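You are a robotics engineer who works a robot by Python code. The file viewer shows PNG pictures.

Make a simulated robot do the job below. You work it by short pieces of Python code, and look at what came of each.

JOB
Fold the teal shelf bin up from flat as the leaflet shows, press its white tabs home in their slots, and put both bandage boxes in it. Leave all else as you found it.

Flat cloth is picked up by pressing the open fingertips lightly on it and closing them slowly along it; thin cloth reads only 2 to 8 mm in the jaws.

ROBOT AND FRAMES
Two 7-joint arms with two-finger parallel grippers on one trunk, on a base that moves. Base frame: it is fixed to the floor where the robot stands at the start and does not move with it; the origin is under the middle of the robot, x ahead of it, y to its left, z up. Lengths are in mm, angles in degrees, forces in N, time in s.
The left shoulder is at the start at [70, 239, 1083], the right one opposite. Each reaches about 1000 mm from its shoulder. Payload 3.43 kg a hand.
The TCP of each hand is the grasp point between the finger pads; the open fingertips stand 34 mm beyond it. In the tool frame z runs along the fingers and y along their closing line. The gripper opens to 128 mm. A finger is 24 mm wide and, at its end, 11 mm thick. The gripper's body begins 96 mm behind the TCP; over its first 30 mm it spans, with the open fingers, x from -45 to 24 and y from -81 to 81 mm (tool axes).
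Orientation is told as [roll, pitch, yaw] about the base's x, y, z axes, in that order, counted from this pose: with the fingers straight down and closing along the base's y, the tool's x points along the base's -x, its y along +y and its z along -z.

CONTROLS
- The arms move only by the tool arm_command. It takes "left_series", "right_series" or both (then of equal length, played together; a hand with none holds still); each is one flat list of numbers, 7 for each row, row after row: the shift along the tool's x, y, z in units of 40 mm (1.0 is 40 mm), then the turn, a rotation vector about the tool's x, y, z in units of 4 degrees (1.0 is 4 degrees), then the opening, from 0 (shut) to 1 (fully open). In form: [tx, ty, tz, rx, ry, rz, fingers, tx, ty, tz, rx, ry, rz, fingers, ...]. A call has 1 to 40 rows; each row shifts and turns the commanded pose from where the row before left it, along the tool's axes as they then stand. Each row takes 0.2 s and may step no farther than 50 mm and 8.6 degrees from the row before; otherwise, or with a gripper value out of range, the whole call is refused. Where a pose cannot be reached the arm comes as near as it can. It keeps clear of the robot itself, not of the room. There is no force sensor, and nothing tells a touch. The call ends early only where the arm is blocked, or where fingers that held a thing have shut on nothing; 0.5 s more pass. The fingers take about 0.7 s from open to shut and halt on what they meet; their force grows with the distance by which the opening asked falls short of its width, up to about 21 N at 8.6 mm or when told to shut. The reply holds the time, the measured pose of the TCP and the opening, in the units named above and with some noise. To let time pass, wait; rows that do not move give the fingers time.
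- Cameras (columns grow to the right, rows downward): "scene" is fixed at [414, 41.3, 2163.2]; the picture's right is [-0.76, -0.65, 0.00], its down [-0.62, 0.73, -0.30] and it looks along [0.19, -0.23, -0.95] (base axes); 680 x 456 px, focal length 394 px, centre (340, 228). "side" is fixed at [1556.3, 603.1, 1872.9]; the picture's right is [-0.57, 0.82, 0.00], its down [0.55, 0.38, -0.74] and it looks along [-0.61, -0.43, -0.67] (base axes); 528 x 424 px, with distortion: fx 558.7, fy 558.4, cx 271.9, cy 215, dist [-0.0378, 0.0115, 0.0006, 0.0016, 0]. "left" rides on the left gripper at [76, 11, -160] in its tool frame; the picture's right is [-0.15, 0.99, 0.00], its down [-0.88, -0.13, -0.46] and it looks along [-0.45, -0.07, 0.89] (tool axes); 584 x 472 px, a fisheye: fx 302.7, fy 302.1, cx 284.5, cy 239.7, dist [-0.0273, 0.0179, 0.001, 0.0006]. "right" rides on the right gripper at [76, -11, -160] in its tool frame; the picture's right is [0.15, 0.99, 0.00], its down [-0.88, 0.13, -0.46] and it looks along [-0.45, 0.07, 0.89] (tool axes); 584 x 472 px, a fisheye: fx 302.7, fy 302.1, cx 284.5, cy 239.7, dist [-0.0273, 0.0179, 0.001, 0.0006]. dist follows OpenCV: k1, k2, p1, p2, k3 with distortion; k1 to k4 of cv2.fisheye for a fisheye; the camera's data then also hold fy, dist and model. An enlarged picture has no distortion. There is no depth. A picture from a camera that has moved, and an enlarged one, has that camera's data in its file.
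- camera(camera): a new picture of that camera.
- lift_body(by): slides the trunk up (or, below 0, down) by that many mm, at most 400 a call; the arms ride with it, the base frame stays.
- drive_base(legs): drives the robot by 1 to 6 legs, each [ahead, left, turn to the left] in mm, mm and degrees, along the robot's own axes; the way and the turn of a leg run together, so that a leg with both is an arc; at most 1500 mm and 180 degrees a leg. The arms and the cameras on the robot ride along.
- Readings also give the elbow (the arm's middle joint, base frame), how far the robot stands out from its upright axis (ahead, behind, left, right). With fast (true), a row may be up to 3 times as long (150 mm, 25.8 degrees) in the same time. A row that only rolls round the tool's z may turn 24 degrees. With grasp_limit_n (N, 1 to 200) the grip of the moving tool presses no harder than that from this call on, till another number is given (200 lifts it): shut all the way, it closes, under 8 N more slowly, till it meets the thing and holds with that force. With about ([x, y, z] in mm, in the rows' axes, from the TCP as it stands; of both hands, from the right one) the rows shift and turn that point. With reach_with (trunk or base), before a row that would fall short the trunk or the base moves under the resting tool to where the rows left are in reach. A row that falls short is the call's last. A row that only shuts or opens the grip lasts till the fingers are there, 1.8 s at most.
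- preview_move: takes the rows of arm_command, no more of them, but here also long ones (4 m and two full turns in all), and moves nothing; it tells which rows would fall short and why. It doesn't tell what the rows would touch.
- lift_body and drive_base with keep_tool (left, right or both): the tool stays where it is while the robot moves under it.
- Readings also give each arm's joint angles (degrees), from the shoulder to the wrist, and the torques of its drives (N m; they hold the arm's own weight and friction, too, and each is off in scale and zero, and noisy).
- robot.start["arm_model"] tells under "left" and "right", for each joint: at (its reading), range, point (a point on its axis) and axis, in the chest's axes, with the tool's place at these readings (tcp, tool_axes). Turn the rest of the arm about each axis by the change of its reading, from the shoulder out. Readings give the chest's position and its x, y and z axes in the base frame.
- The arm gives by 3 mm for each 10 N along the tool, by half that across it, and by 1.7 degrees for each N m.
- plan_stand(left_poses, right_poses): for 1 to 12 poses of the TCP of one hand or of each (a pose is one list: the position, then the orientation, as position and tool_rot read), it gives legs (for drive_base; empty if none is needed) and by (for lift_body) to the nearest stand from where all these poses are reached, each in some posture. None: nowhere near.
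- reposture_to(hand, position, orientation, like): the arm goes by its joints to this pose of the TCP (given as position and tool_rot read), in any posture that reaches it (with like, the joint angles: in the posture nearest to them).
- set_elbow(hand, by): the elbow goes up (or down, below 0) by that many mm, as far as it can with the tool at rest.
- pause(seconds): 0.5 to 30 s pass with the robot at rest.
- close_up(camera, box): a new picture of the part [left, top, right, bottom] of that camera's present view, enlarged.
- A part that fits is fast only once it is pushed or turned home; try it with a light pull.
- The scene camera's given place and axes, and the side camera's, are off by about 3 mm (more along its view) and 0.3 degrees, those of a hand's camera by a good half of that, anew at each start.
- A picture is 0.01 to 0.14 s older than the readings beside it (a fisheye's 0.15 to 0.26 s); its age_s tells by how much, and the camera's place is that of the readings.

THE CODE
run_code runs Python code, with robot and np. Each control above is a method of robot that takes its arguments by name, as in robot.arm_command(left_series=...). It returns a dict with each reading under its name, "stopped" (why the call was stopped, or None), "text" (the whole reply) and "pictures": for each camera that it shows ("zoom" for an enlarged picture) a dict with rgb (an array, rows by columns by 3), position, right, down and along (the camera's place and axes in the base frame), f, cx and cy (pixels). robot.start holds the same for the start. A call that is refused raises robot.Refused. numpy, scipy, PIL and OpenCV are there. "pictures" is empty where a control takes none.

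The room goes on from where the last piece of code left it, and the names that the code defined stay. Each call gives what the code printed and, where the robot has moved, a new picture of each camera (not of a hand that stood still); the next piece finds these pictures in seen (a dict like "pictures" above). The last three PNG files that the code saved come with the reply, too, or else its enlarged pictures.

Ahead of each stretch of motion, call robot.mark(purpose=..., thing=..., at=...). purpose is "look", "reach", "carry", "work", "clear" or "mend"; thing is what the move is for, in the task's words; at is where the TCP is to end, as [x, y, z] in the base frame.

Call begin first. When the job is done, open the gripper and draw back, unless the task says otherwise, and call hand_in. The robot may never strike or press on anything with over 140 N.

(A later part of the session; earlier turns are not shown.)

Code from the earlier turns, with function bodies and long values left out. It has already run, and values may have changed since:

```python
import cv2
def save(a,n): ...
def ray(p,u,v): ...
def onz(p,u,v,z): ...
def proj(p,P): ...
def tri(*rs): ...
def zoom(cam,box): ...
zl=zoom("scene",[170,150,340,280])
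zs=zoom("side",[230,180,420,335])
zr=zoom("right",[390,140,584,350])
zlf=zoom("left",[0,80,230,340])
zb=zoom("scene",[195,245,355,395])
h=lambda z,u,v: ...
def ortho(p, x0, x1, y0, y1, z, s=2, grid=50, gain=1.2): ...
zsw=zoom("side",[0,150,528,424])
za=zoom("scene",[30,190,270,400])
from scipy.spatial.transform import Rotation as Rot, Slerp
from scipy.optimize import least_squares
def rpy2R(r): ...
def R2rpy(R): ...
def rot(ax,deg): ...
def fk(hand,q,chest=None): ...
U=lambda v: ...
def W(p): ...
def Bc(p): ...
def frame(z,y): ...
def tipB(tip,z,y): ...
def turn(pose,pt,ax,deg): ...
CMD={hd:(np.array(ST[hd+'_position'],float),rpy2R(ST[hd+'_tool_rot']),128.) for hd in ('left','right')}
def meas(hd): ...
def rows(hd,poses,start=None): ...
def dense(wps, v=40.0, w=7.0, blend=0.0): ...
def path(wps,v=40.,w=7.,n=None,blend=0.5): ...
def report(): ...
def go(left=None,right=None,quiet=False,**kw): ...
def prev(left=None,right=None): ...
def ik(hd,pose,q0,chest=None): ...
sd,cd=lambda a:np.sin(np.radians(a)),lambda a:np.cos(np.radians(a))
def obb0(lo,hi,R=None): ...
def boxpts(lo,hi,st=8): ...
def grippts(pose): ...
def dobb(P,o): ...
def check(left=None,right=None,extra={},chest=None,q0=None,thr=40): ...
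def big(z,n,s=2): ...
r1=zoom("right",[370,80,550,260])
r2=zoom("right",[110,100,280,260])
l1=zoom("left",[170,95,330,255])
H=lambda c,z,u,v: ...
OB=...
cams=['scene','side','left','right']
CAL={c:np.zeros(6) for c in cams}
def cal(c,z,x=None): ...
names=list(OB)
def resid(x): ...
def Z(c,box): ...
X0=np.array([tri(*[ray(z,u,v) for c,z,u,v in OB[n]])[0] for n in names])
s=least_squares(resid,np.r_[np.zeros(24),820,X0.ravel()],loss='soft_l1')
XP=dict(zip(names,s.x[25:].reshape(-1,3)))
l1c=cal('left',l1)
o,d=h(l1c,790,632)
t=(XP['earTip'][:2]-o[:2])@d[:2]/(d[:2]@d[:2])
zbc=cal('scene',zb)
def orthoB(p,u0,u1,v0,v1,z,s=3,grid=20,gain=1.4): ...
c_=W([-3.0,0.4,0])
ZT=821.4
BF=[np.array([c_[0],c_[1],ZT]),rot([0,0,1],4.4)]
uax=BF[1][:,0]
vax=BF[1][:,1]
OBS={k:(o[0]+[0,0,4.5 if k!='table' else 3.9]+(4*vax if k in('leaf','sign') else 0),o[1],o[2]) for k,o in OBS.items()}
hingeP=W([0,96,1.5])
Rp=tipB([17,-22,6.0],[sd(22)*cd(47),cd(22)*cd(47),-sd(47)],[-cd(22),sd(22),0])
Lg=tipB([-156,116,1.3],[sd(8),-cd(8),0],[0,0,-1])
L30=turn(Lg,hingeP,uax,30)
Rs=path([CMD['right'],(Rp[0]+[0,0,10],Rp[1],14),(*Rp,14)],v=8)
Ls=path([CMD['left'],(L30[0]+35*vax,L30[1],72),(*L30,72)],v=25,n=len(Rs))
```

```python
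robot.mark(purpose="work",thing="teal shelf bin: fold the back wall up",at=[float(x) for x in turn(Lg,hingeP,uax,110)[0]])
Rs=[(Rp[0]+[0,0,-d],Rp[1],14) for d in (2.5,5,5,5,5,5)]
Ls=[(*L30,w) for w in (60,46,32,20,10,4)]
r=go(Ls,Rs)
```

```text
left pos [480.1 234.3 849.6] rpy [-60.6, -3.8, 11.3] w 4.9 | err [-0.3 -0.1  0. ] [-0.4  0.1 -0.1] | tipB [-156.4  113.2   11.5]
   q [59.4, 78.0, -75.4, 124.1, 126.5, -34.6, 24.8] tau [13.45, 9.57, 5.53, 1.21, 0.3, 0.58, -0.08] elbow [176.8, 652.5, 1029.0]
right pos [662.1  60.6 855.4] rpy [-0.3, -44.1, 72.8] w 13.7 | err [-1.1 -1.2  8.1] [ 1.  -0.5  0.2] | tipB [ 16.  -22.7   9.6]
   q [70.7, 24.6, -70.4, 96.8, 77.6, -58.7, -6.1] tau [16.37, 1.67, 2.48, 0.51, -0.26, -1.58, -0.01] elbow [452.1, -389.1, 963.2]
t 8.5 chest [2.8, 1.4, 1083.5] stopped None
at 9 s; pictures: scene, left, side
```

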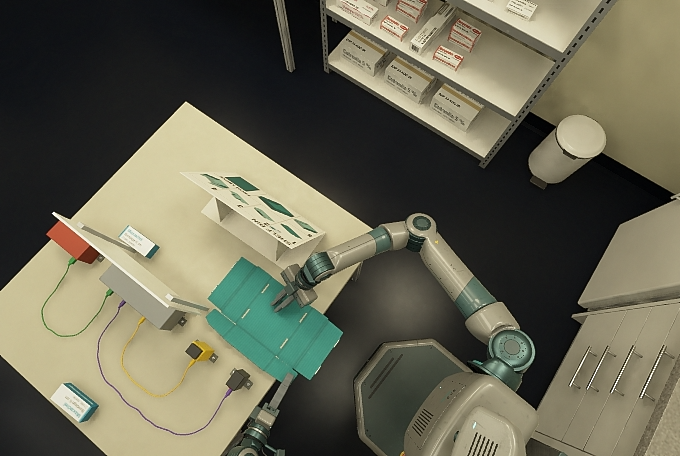

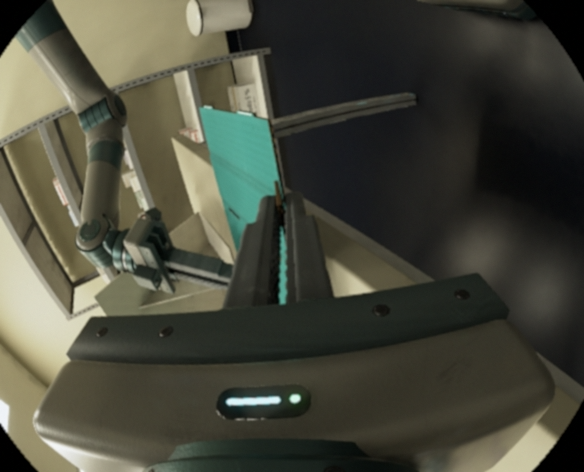

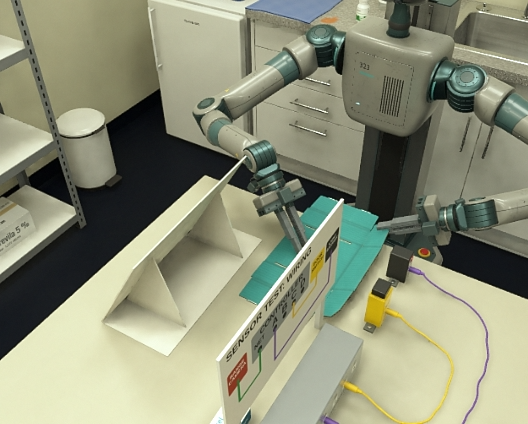

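```python
Ls=path([(*turn(Lg,hingeP,uax,a),4) for a in range(30,121,5)],w=6)
check(Ls);prev(Ls)
r=go(Ls)
big(Z("right",[60,80,584,330]),'a.png');big(Z("side",[230,150,450,335]),'b.png')
```

```text
{('left', 'grip', 'table'): (13.8, 0)}
left n 18 q min [  60.5   22.9  -98.7  121.    85.4 -112.7   27.5] max [ 95.6  77.2 -76.  132.4 123.9 -35.3  99.6]
every row is in reach
left pos [485.4 162.3 872.6] rpy [30.0, -6.9, 0.6] w 5.2 | err [-0.6  0.9  3.1] [-0.2  0.   0.2] | tipB [-156.6   87.    22. ]
   q [107.5, 20.5, -111.4, 122.0, 94.4, -99.5, 100.0] tau [25.35, -0.61, 4.39, -1.24, -0.17, -0.31, -0.11] elbow [469.2, 359.0, 1193.1]
right pos [662.1  60.7 855.4] rpy [-0.3, -44.0, 72.4] w 13.7 | err [-1.1 -1.1  8.1] [ 0.9 -0.5 -0.2] | tipB [ 16.1 -22.7   9.5]
   q [70.9, 24.5, -70.5, 97.1, 77.0, -59.0, -5.0] tau [16.14, 3.19, 2.91, 0.71, -0.15, -1.99, 0.2] elbow [454.5, -388.0, 957.8]
t 12.6 chest [3.7, 1.2, 1082.9] stopped None
at 13 s; pictures: scene, left, side, a.png, b.png
```

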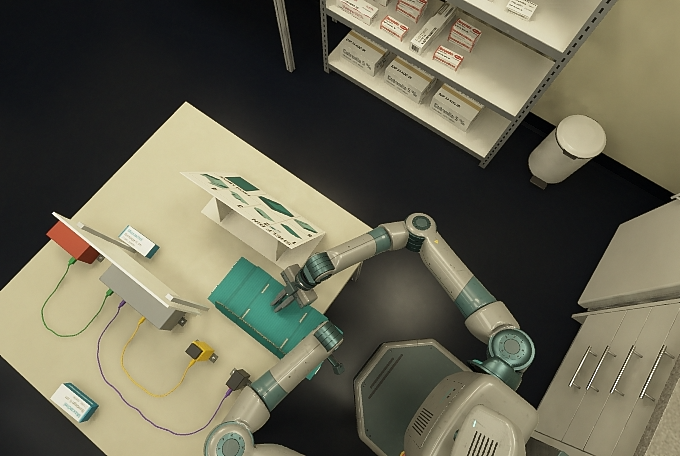

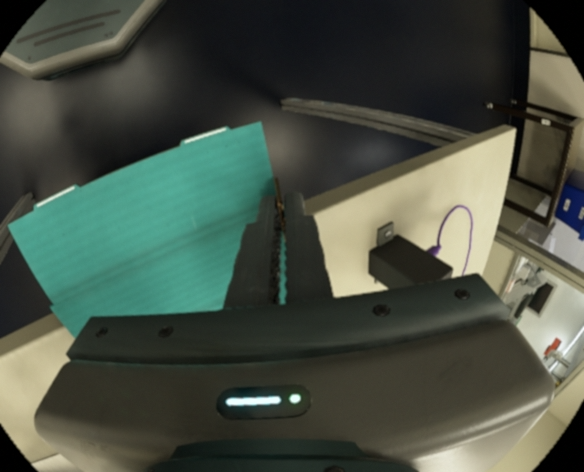

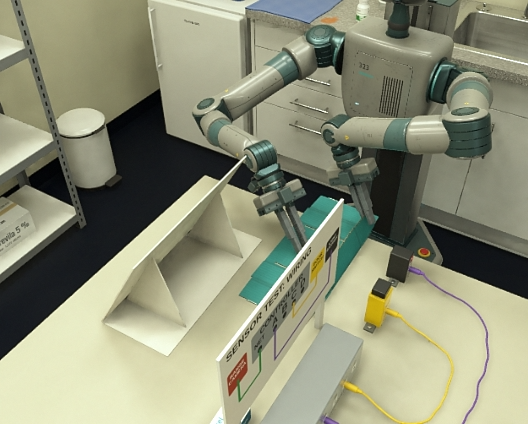

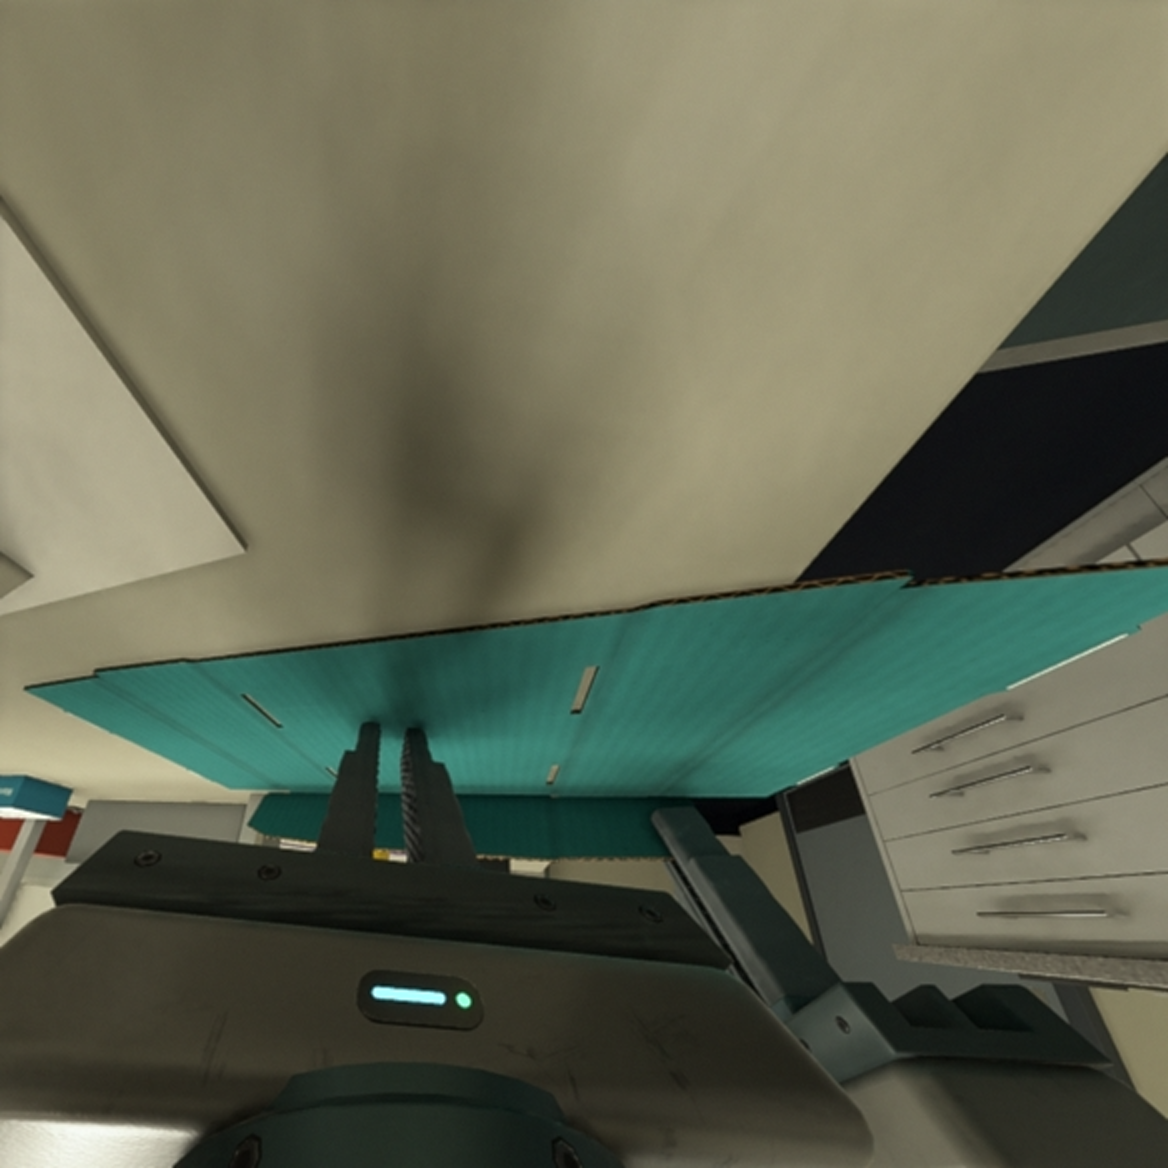

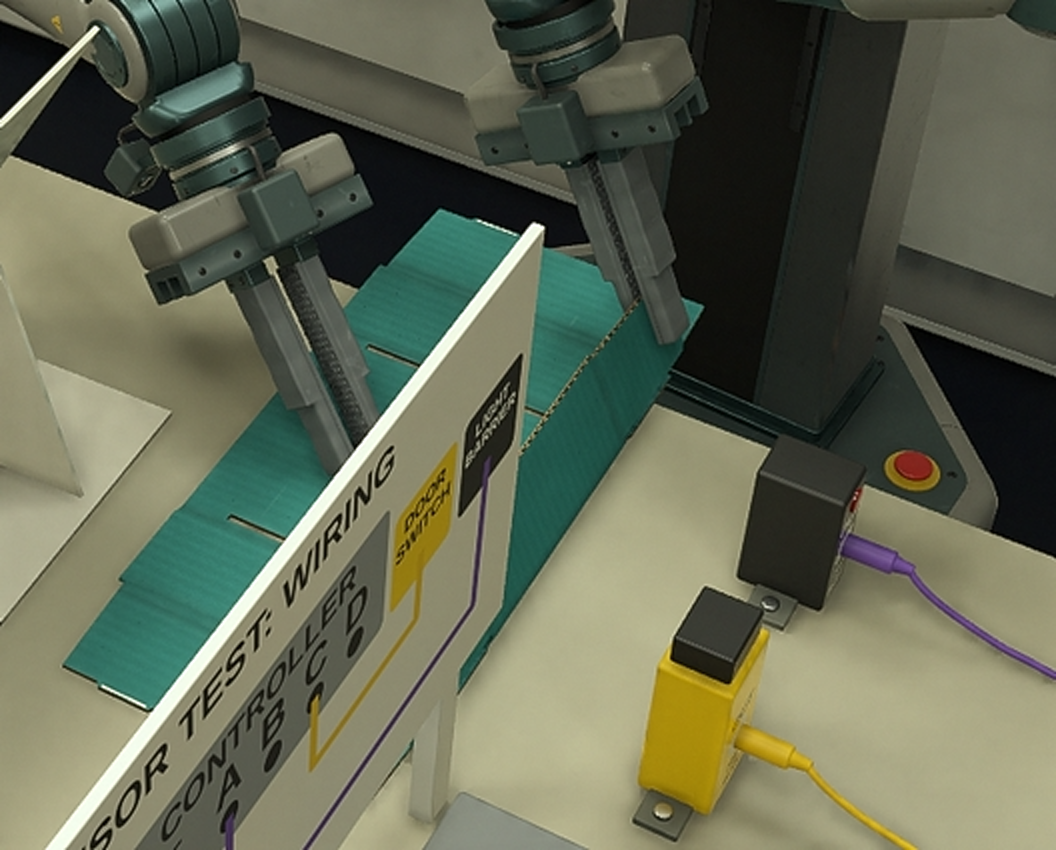

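```python
Ls=path([(*turn(Lg,hingeP,uax,a),w) for a,w in ((120,4),(112,22),(101,40),(90,54))],w=7)
r=go(Ls)
def model(back=90,eN=0,eF=0,wN=(0,0,0),wF=(0,0,0)):
    z=1.3;polys=[np.array([[-88,-96,z],[88,-96,z],[88,96,z],[-88,96,z]],float)]
    Qb=rot([1,0,0],back);ob=np.array([0,96,z])
    polys.append(np.array([[-85,0,0],[85,0,0],[85,63,0],[-85,63,0]])@Qb.T+ob)
    for s_,e,w in ((-1,eN,wN),(1,eF,wF)):
        E=np.array([[0,3,0],[88,3,0],[92,7,0],[92,45,0],[68,56,0],[0,61,0]],float)*[s_,1,1]
        polys.append((E@rot([0,-s_,0],e).T+[85*s_,0,0])@Qb.T+ob)
        o=np.array([88.*s_,0,z]);a=0
        for L,da,h0,h1 in ((63.5,w[0],97,97),(6.5,w[1],93.5,93.5),(60.7,w[2],93.5,90.3)):
            a+=da;d=np.array([s_*cd(a),0,sd(a)]);polys.append(np.array([o+[0,-h0,0],o+[0,h0,0],o+d*L+[0,h1,0],o+d*L+[0,-h1,0]]));o=o+d*L
        for v0,v1 in ((33,69.5),(-69.5,-33)): polys.append(np.array([[79.3*s_,v0,2.5],[84.3*s_,v0,2.5],[84.3*s_,v1,2.5],[79.3*s_,v1,2.5]]))
    return polys
def over(z,polys,n,s=2,gain=1.25,F=None):
    F=F or BF
    im=np.clip(cv2.resize(z['rgb'],None,fx=s,fy=s,interpolation=cv2.INTER_CUBIC)*gain,0,255).astype(np.uint8)
    for p in polys:
        cv2.polylines(im,[np.round(proj(z,p@F[1].T+F[0])*s*16).astype(np.int32)],True,(255,60,60),1,cv2.LINE_AA,4)
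    save(im,n)
z1=Z("scene",[205,265,335,385]);z2=Z("side",[270,170,410,320])
over(z1,model(),'a.png');over(z2,model(),'b.png')
```

```text
left pos [483.9 188.  881.2] rpy [0.0, -7.8, 4.3] w 52.4 | err [-0.  -0.1  4.6] [-0.   0.2 -0.1] | tipB [-156.2   96.1   26.1]
   q [105.0, 44.2, -102.5, 131.4, 88.8, -81.6, 91.0] tau [20.94, -2.16, 4.25, -0.83, -0.29, 0.15, 0.03] elbow [387.2, 514.9, 1160.7]
right pos [662.1  60.8 855.4] rpy [-0.4, -43.8, 72.5] w 13.7 | err [-1.1 -1.   8.1] [ 0.7 -0.5 -0.2] | tipB [ 16.1 -22.7   9.5]
   q [71.0, 24.5, -70.5, 97.1, 77.0, -59.0, -5.1] tau [15.77, 2.26, 2.07, 0.69, -0.14, -1.72, 0.05] elbow [453.8, -387.7, 960.8]
t 14.7 chest [3.4, 1.6, 1083.0] stopped None
at 15 s; pictures: scene, left, side, a.png, b.png
```

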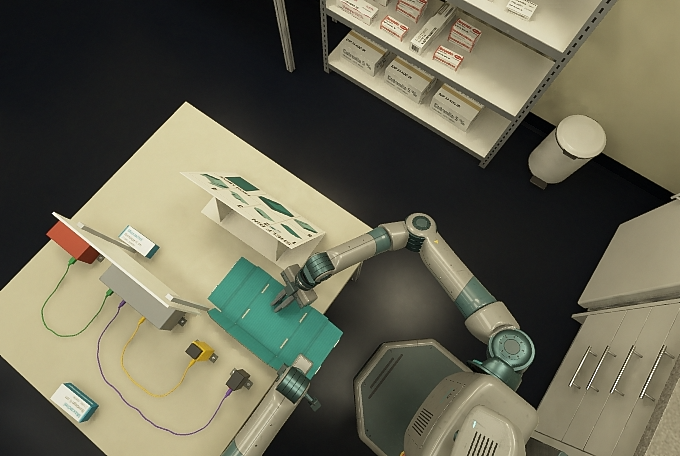

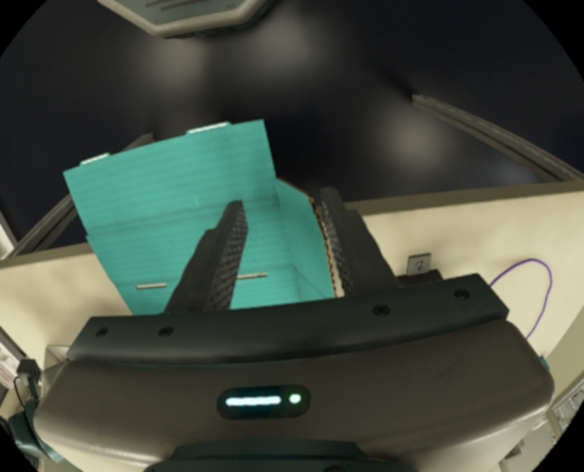

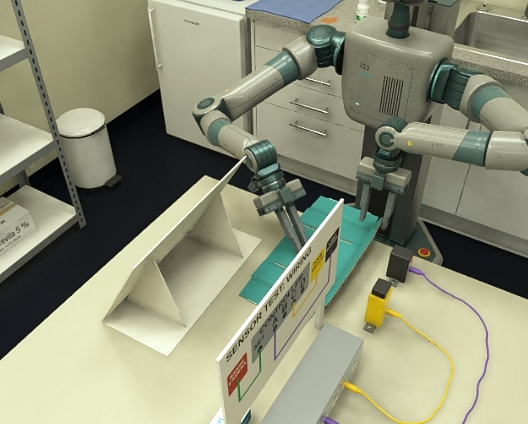

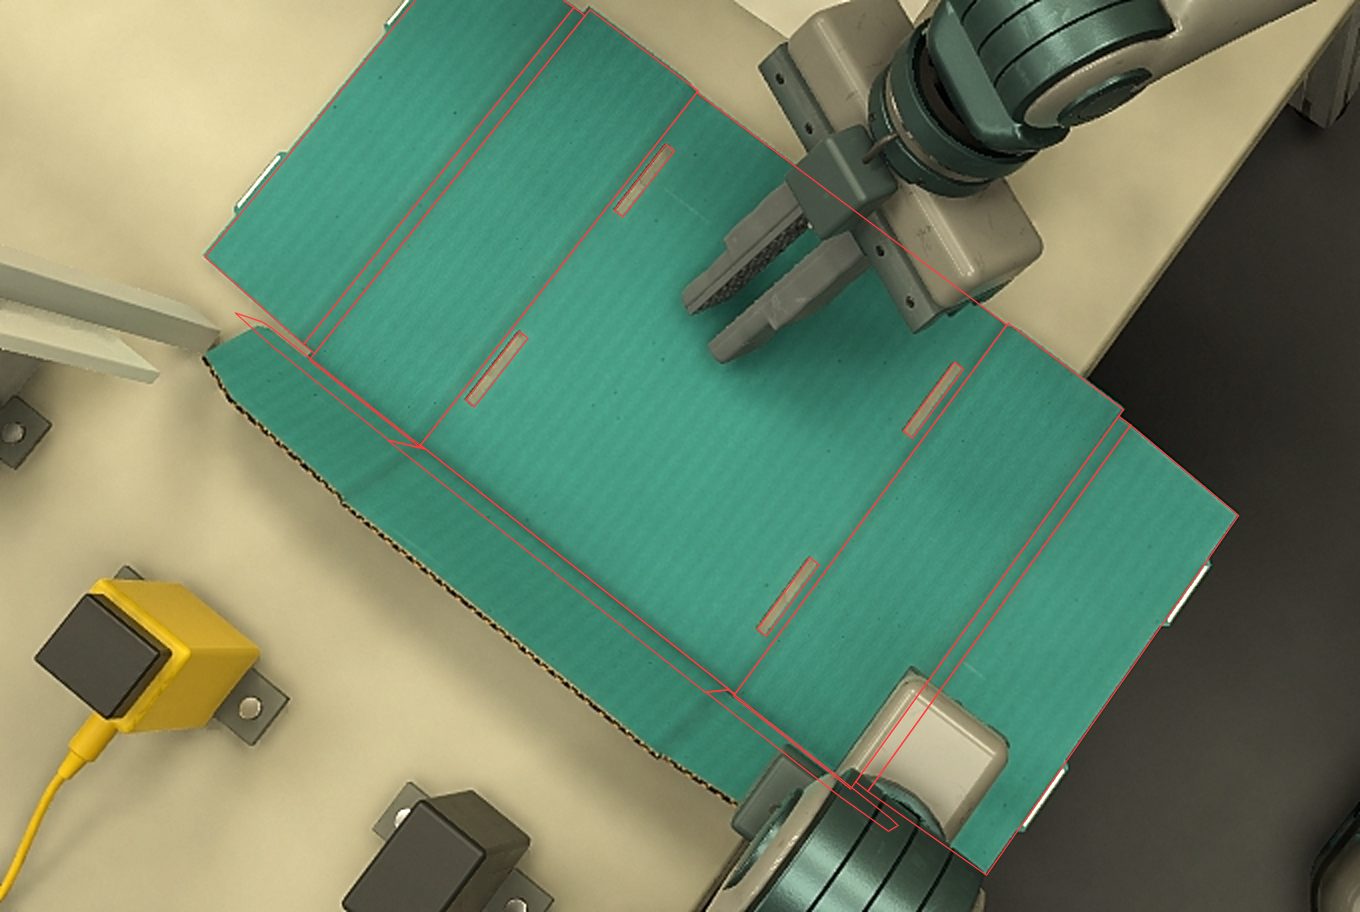

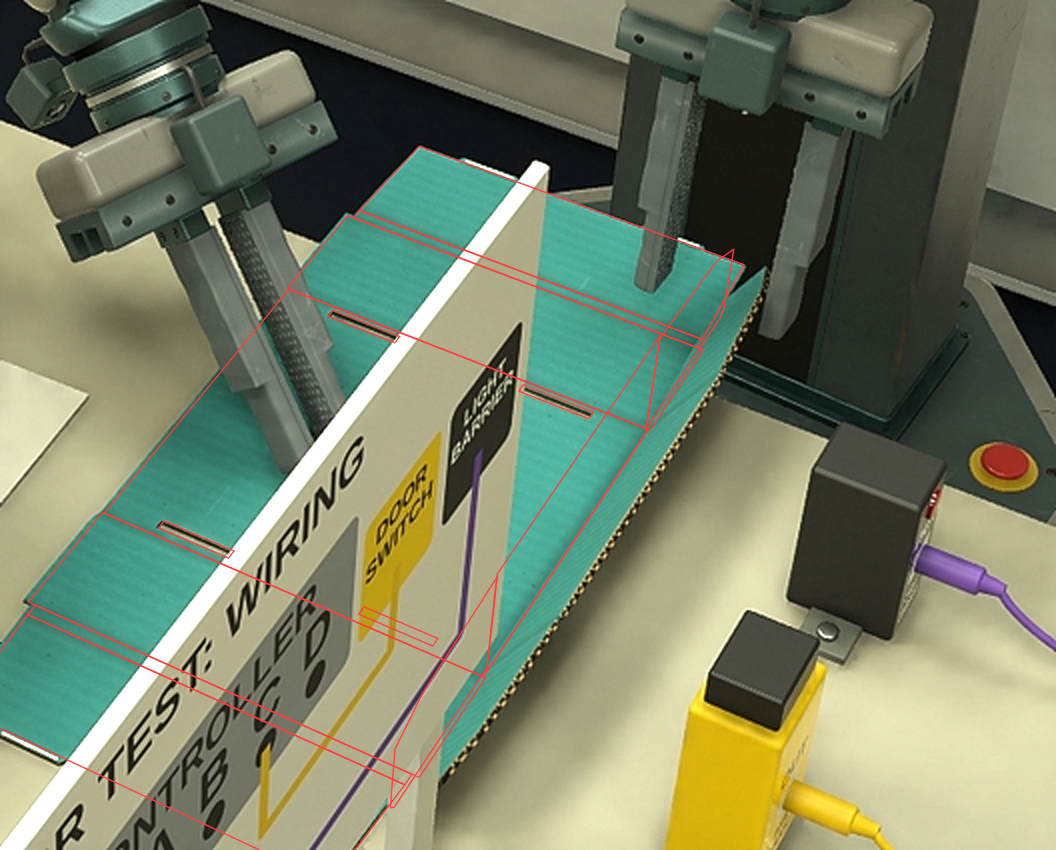

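```python
def fitang(z,uv,f,lo=-20,hi=200):
    A=np.arange(lo,hi,0.5);E=[np.linalg.norm(proj(z,W(f(a)))-np.array(uv)/2) for a in A];i=int(np.argmin(E));return A[i],round(E[i],1)
print('back',fitang(z1,(343,499),lambda a:model(a)[1][2]),fitang(z1,(657,755),lambda a:model(a)[1][3]))
print('far ear tip->back',fitang(z1,(205,358),lambda a:model(a)[8][3]))
z3=Z("left",[240,150,390,310]);
over(z3,model(59),'a.png');over(z1,model(59),'b.png');over(z2,model(59),'c.png')
print(r['text'])
```

```text
back (np.float64(61.5), np.float64(1.3)) (np.float64(60.0), np.float64(1.7))
far ear tip->back (np.float64(59.5), np.float64(0.5))
time: 14.7
left_position: [483.9, 188.0, 881.2]
left_tool_rot: [0.0, -7.8, 4.3]
left_width: 52.4
left_joint angles: [105.0, 44.2, -102.5, 131.4, 88.8, -81.6, 91.0]
left_joint torques: [20.94, -2.16, 4.25, -0.83, -0.29, 0.15, 0.03]
left_elbow: [387.2, 514.9, 1160.7]
right_position: [662.1, 60.8, 855.4]
right_tool_rot: [-0.4, -43.8, 72.5]
right_width: 13.7
right_joint angles: [71.0, 24.5, -70.5, 97.1, 77.0, -59.0, -5.1]
right_joint torques: [15.77, 2.26, 2.07, 0.69, -0.14, -1.72, 0.05]
right_elbow: [453.8, -387.7, 960.8]
left joints allow a turn about the tool's z of: [260.0, -80.0]
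trunk travel left (down, up): [-563.0, 377.0]
robot x, y, heading: [-0.2, -1.4, -0.0]
stands out: [708.0, 299.0, 591.0, 466.0]
chest position: [3.4, 1.6, 1083.0]
chest axes: [[1.0, 0.0001, -0.003], [-0.0001, 1.0, -0.0005], [0.003, 0.0005, 1.0]]
at 15 s; pictures: a.png, b.png, c.png
```

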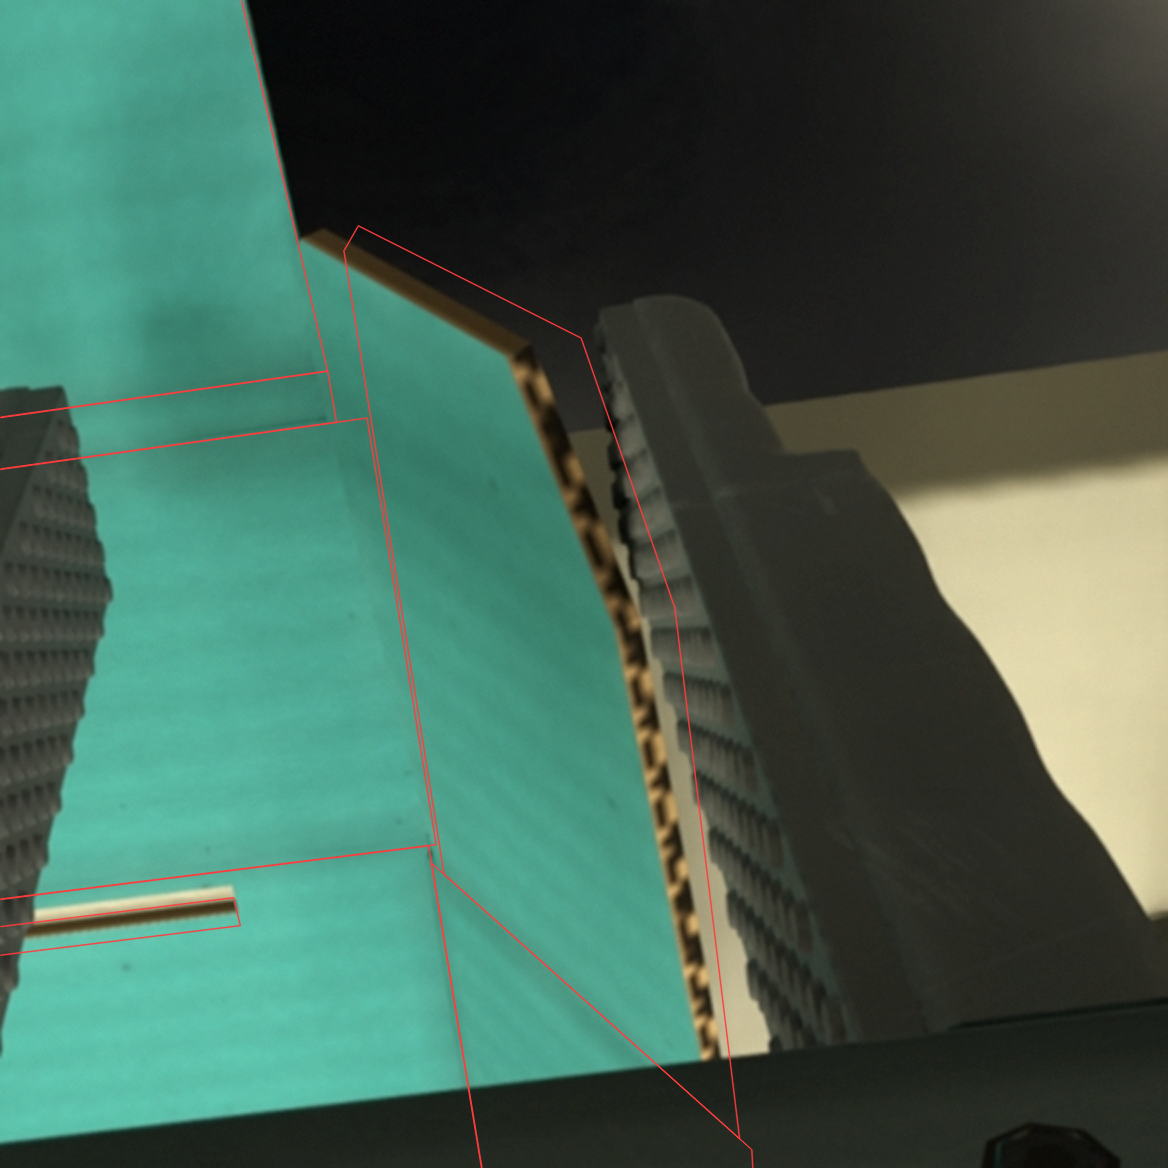

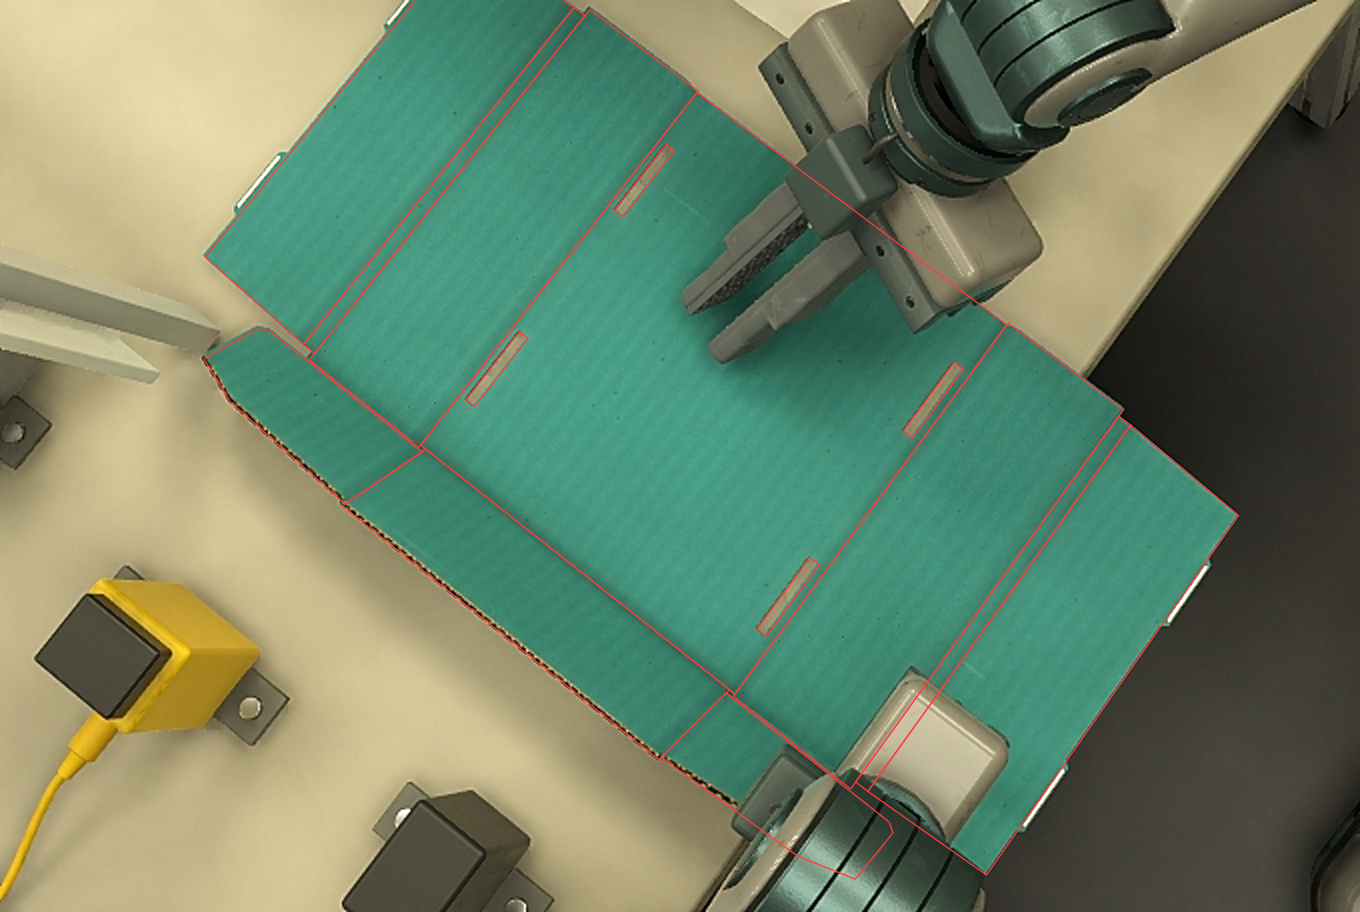

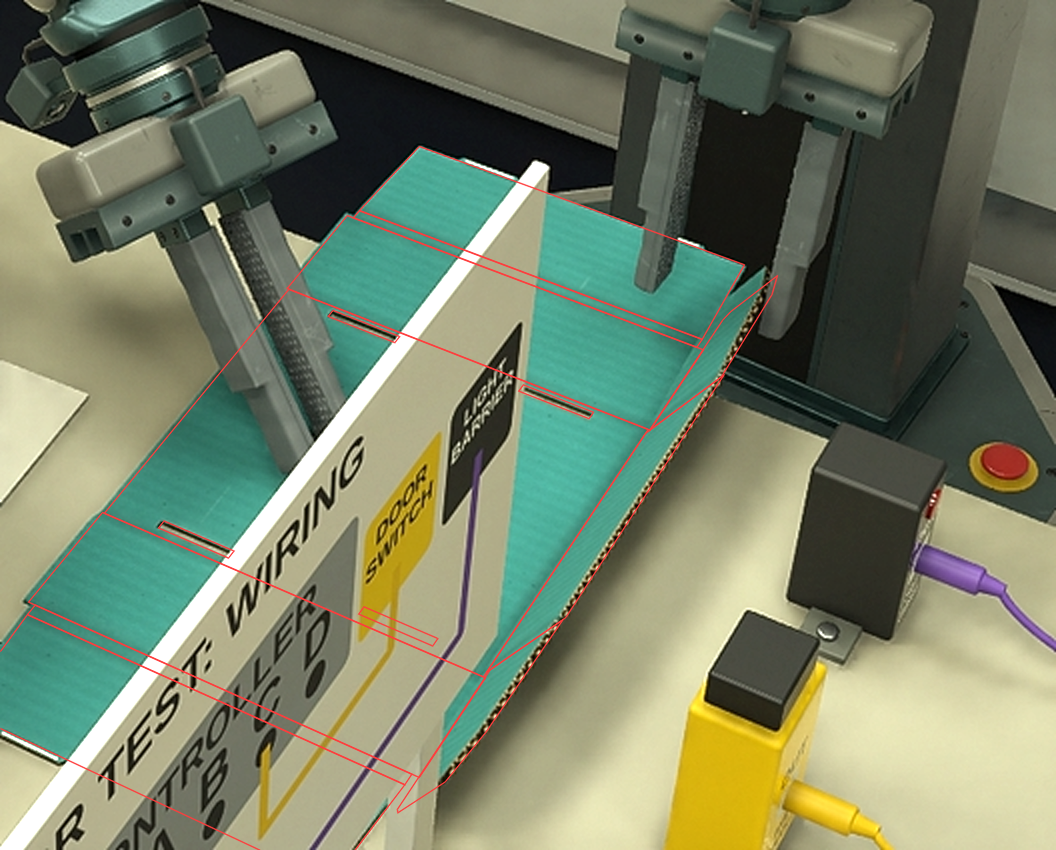

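```python
def rebase(hd):
    m=meas(hd);CMD[hd]=(m[0],m[1],CMD[hd][2])
rebase('left')
dL=[sd(8),0,-cd(8)]
def Lb(u,vpad,z,w=54): return (*tipB([u,vpad-w/2,z],dL,[0,1,0]),w)
def Lback(a,r_=47,u=-68): return Lb(u,96+r_*cd(a)+1.3*sd(a),1.3+r_*sd(a)-1.3*cd(a)+1.0)
Ls=path([CMD['left'],Lb(-135,136,32),Lb(-70,137,37)]+[Lback(a) for a in range(90,136,5)],v=22,blend=0.35)
check(Ls);prev(Ls)
robot.mark(purpose="work",thing="teal shelf bin: overbend the back wall so it stays up",at=[float(x) for x in Lback(150)[0]])
r=go(Ls)
z1=Z("scene",[205,265,335,385]);z2=Z("side",[270,170,410,320])
over(z1,model(135),'a.png');over(z2,model(135),'b.png')
```

```text
{('left', 'grip', 'table'): (30.5, 0), ('left', 'grip', 'black'): (32.4, 4)}
left n 10 q min [ 103.6   33.6 -102.6  111.9   89.   -81.8   77. ] max [ 105.1   45.3 -101.3  129.9   92.1  -81.    89.4]
every row is in reach
left pos [578.6 137.  889.3] rpy [0.5, -8.1, 4.4] w 53.4 | err [ 2.4  1.4 -2.2] [ 0.5 -0.1  0.1] | tipB [-65.5  38.2  34.2]
   q [103.8, 33.6, -101.8, 112.4, 90.8, -81.2, 82.6] tau [23.49, -3.28, 5.73, -0.91, -0.09, 1.14, 0.04] elbow [434.6, 452.2, 1165.0]
right pos [662.1  60.7 855.5] rpy [-0.4, -43.9, 72.4] w 13.7 | err [-1.1 -1.1  8.2] [ 0.8 -0.5 -0.3] | tipB [ 16.2 -22.8   9.6]
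   q [70.9, 24.5, -70.6, 97.1, 76.9, -59.0, -5.1] tau [15.67, 2.04, 2.18, 1.2, -0.02, -1.67, -0.09] elbow [453.8, -387.7, 960.8]
t 17.2 chest [4.1, 1.3, 1084.3] stopped None
at 17 s; pictures: scene, left, side, a.png, b.png
```

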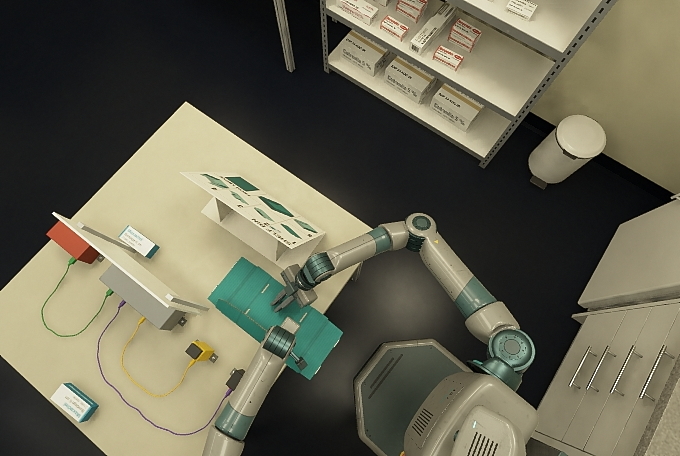

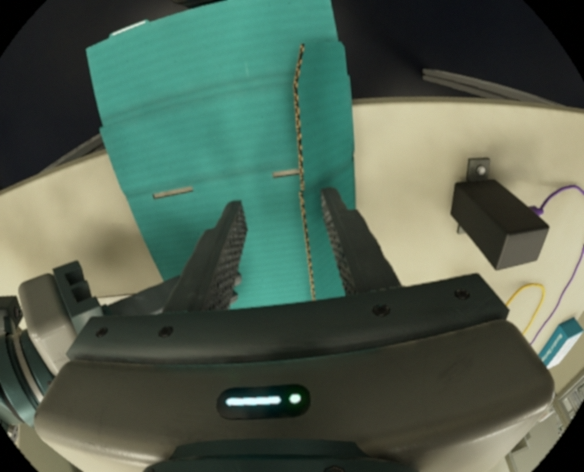

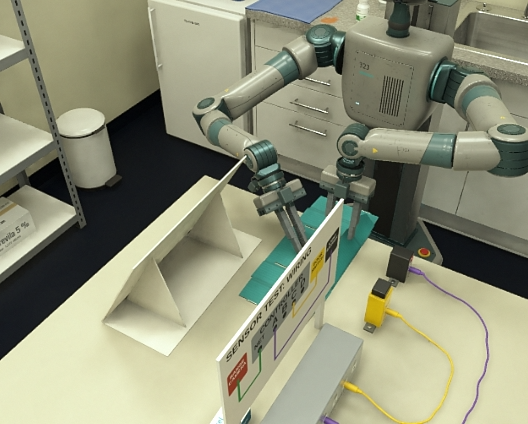

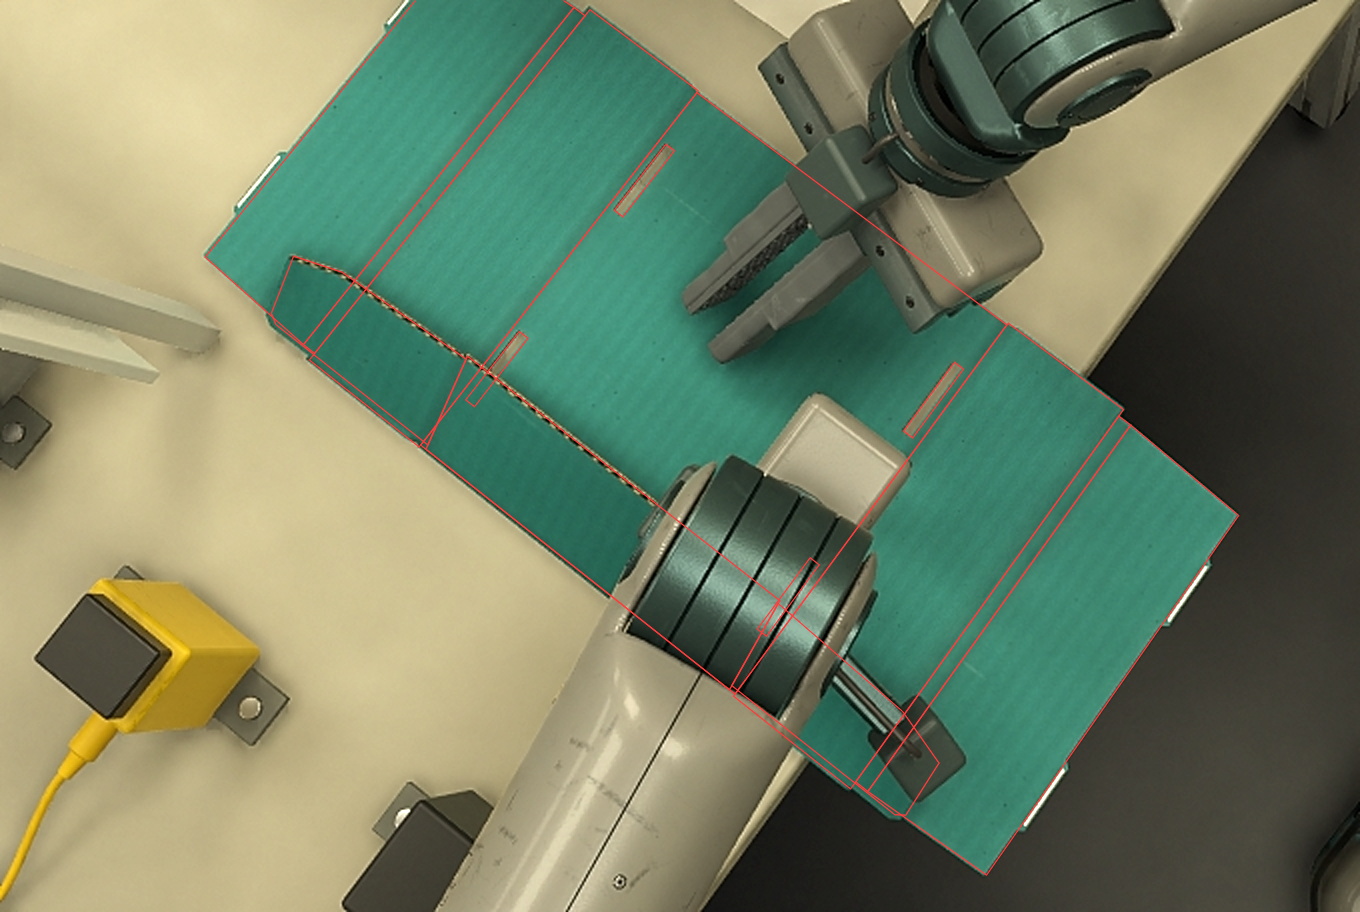

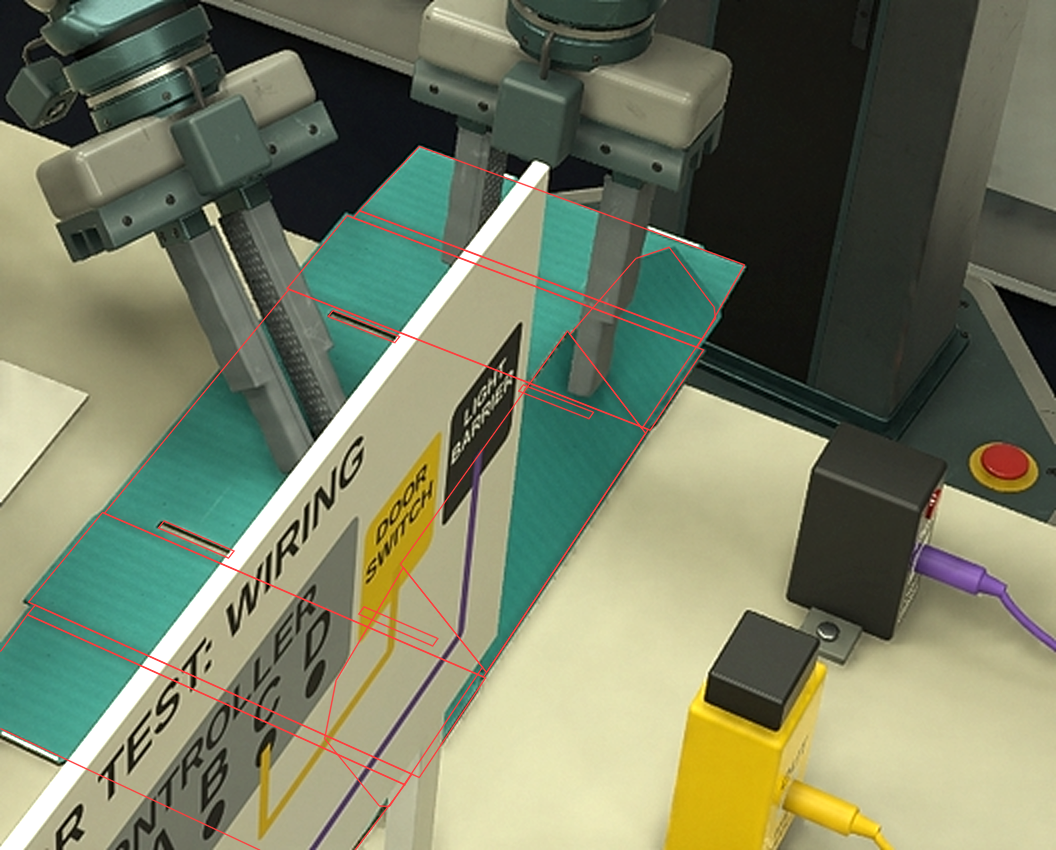

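```python
Ls=[Lback(a) for a in (140,146,150,150,150)]
Ls+=path([Lback(a) for a in range(150,89,-10)]+[Lb(-68,122,40)],v=22,blend=0.35)
r=go(Ls)
z1=Z("scene",[205,265,335,385]);z2=Z("side",[270,170,410,320])
over(z1,model(90),'a.png');over(z2,model(90),'b.png')
```

```text
left pos [572.1 196.4 893.2] rpy [-0.2, -8.1, 4.4] w 52.2 | err [ 0.3  2.7 -1.9] [-0.2 -0.1 -0. ] | tipB [-67.4  97.5  38.1]
   q [105.0, 41.8, -102.4, 115.6, 90.9, -81.2, 77.6] tau [23.15, -1.24, 5.61, -1.08, -0.31, 0.07, 0.05] elbow [401.2, 499.6, 1163.5]
right pos [662.   60.5 855.5] rpy [-0.4, -43.9, 72.4] w 13.7 | err [-1.2 -1.3  8.2] [ 0.8 -0.5 -0.3] | tipB [ 16.1 -23.    9.6]
   q [70.9, 24.5, -70.6, 97.1, 77.0, -59.0, -5.1] tau [16.74, 2.63, 2.66, 0.05, -0.38, -1.73, 0.11] elbow [453.8, -387.7, 960.8]
t 19.8 chest [4.7, -0.9, 1082.4] stopped None
at 20 s; pictures: scene, left, side, a.png, b.png
```

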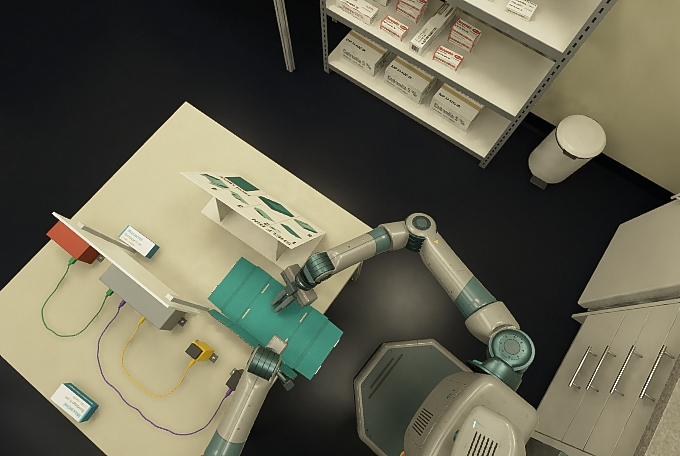

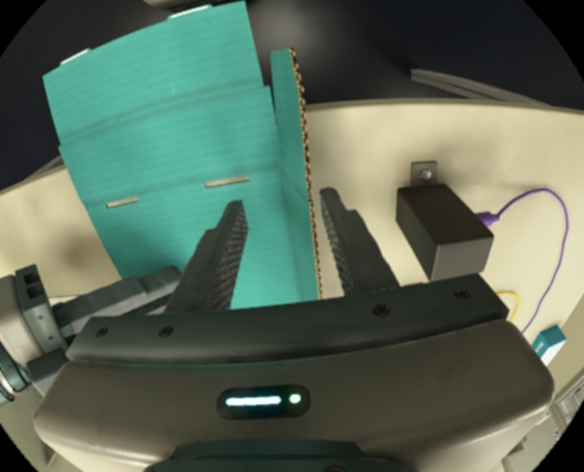

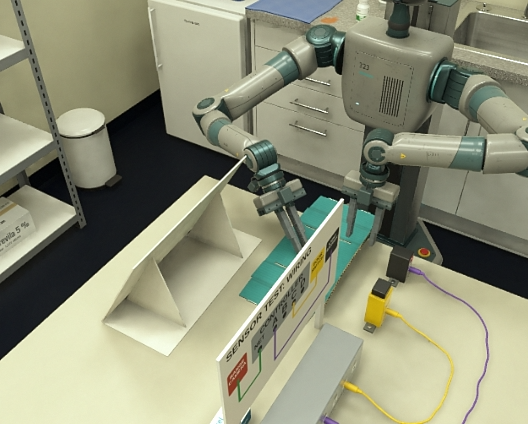

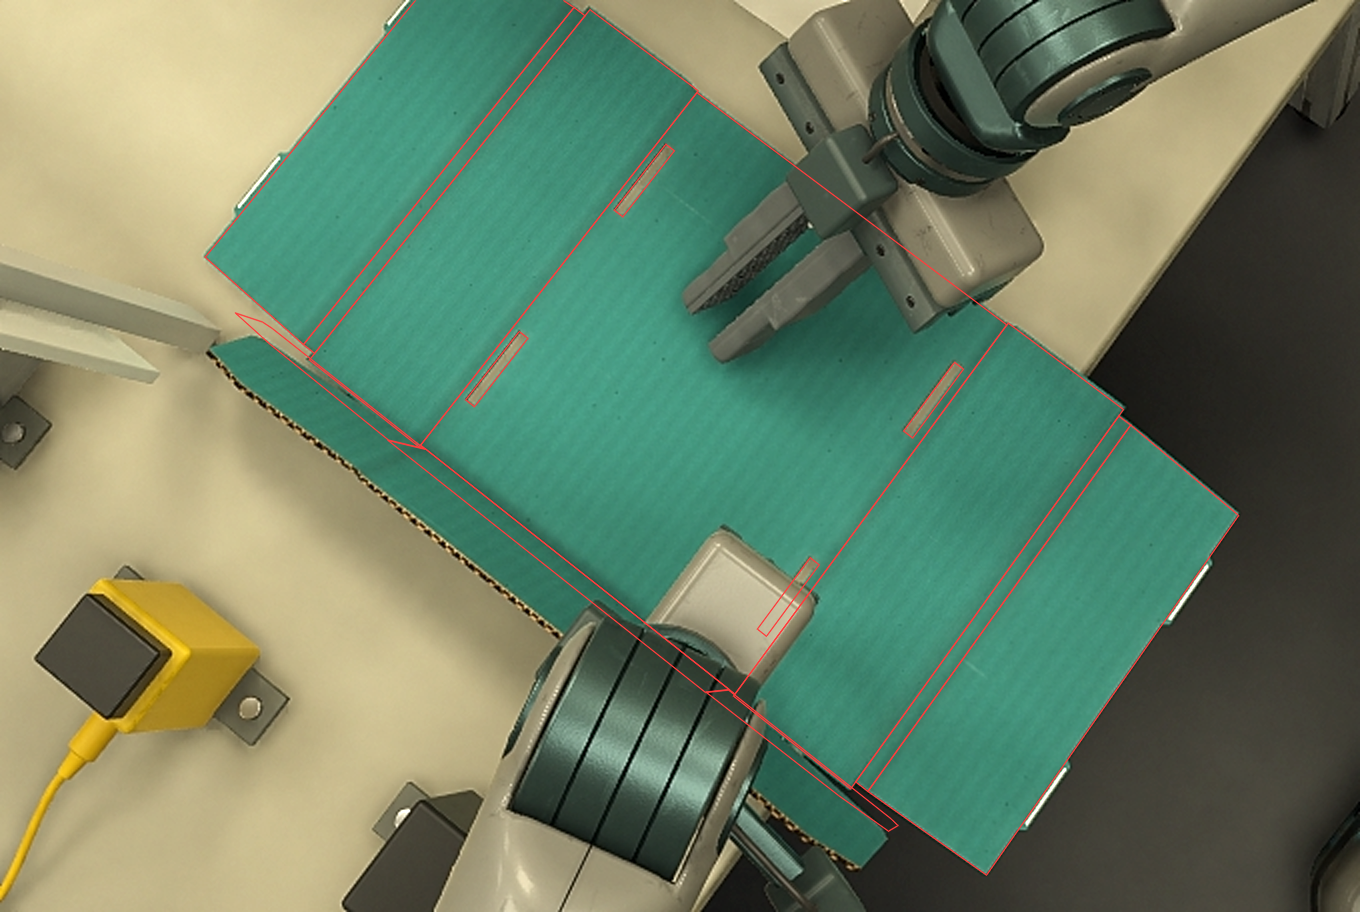

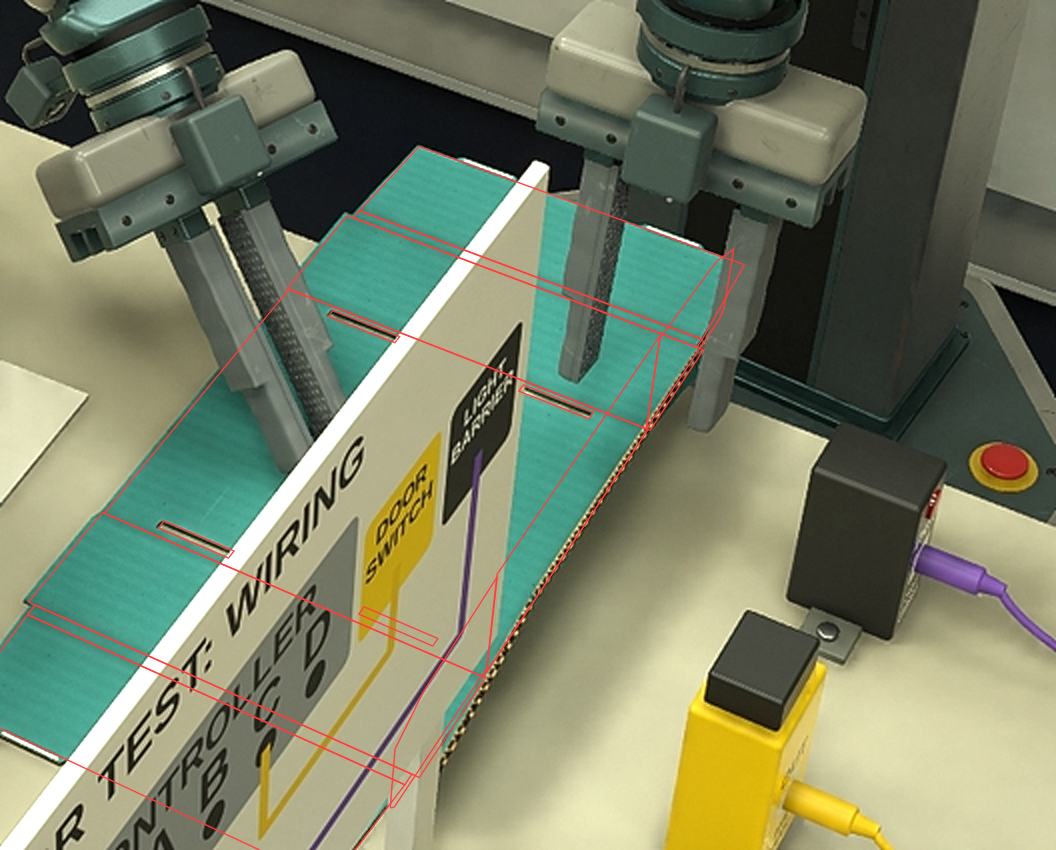

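```python
z3=Z("left",[270,160,390,310]);big(z3,'a.png')
z4=Z("side",[325,200,400,270]);over(z4,model(66,-3,-3),'b.png')
over(z1,model(66,-3,-3),'c.png')
```

```text
at 20 s; pictures: a.png, b.png, c.png
```

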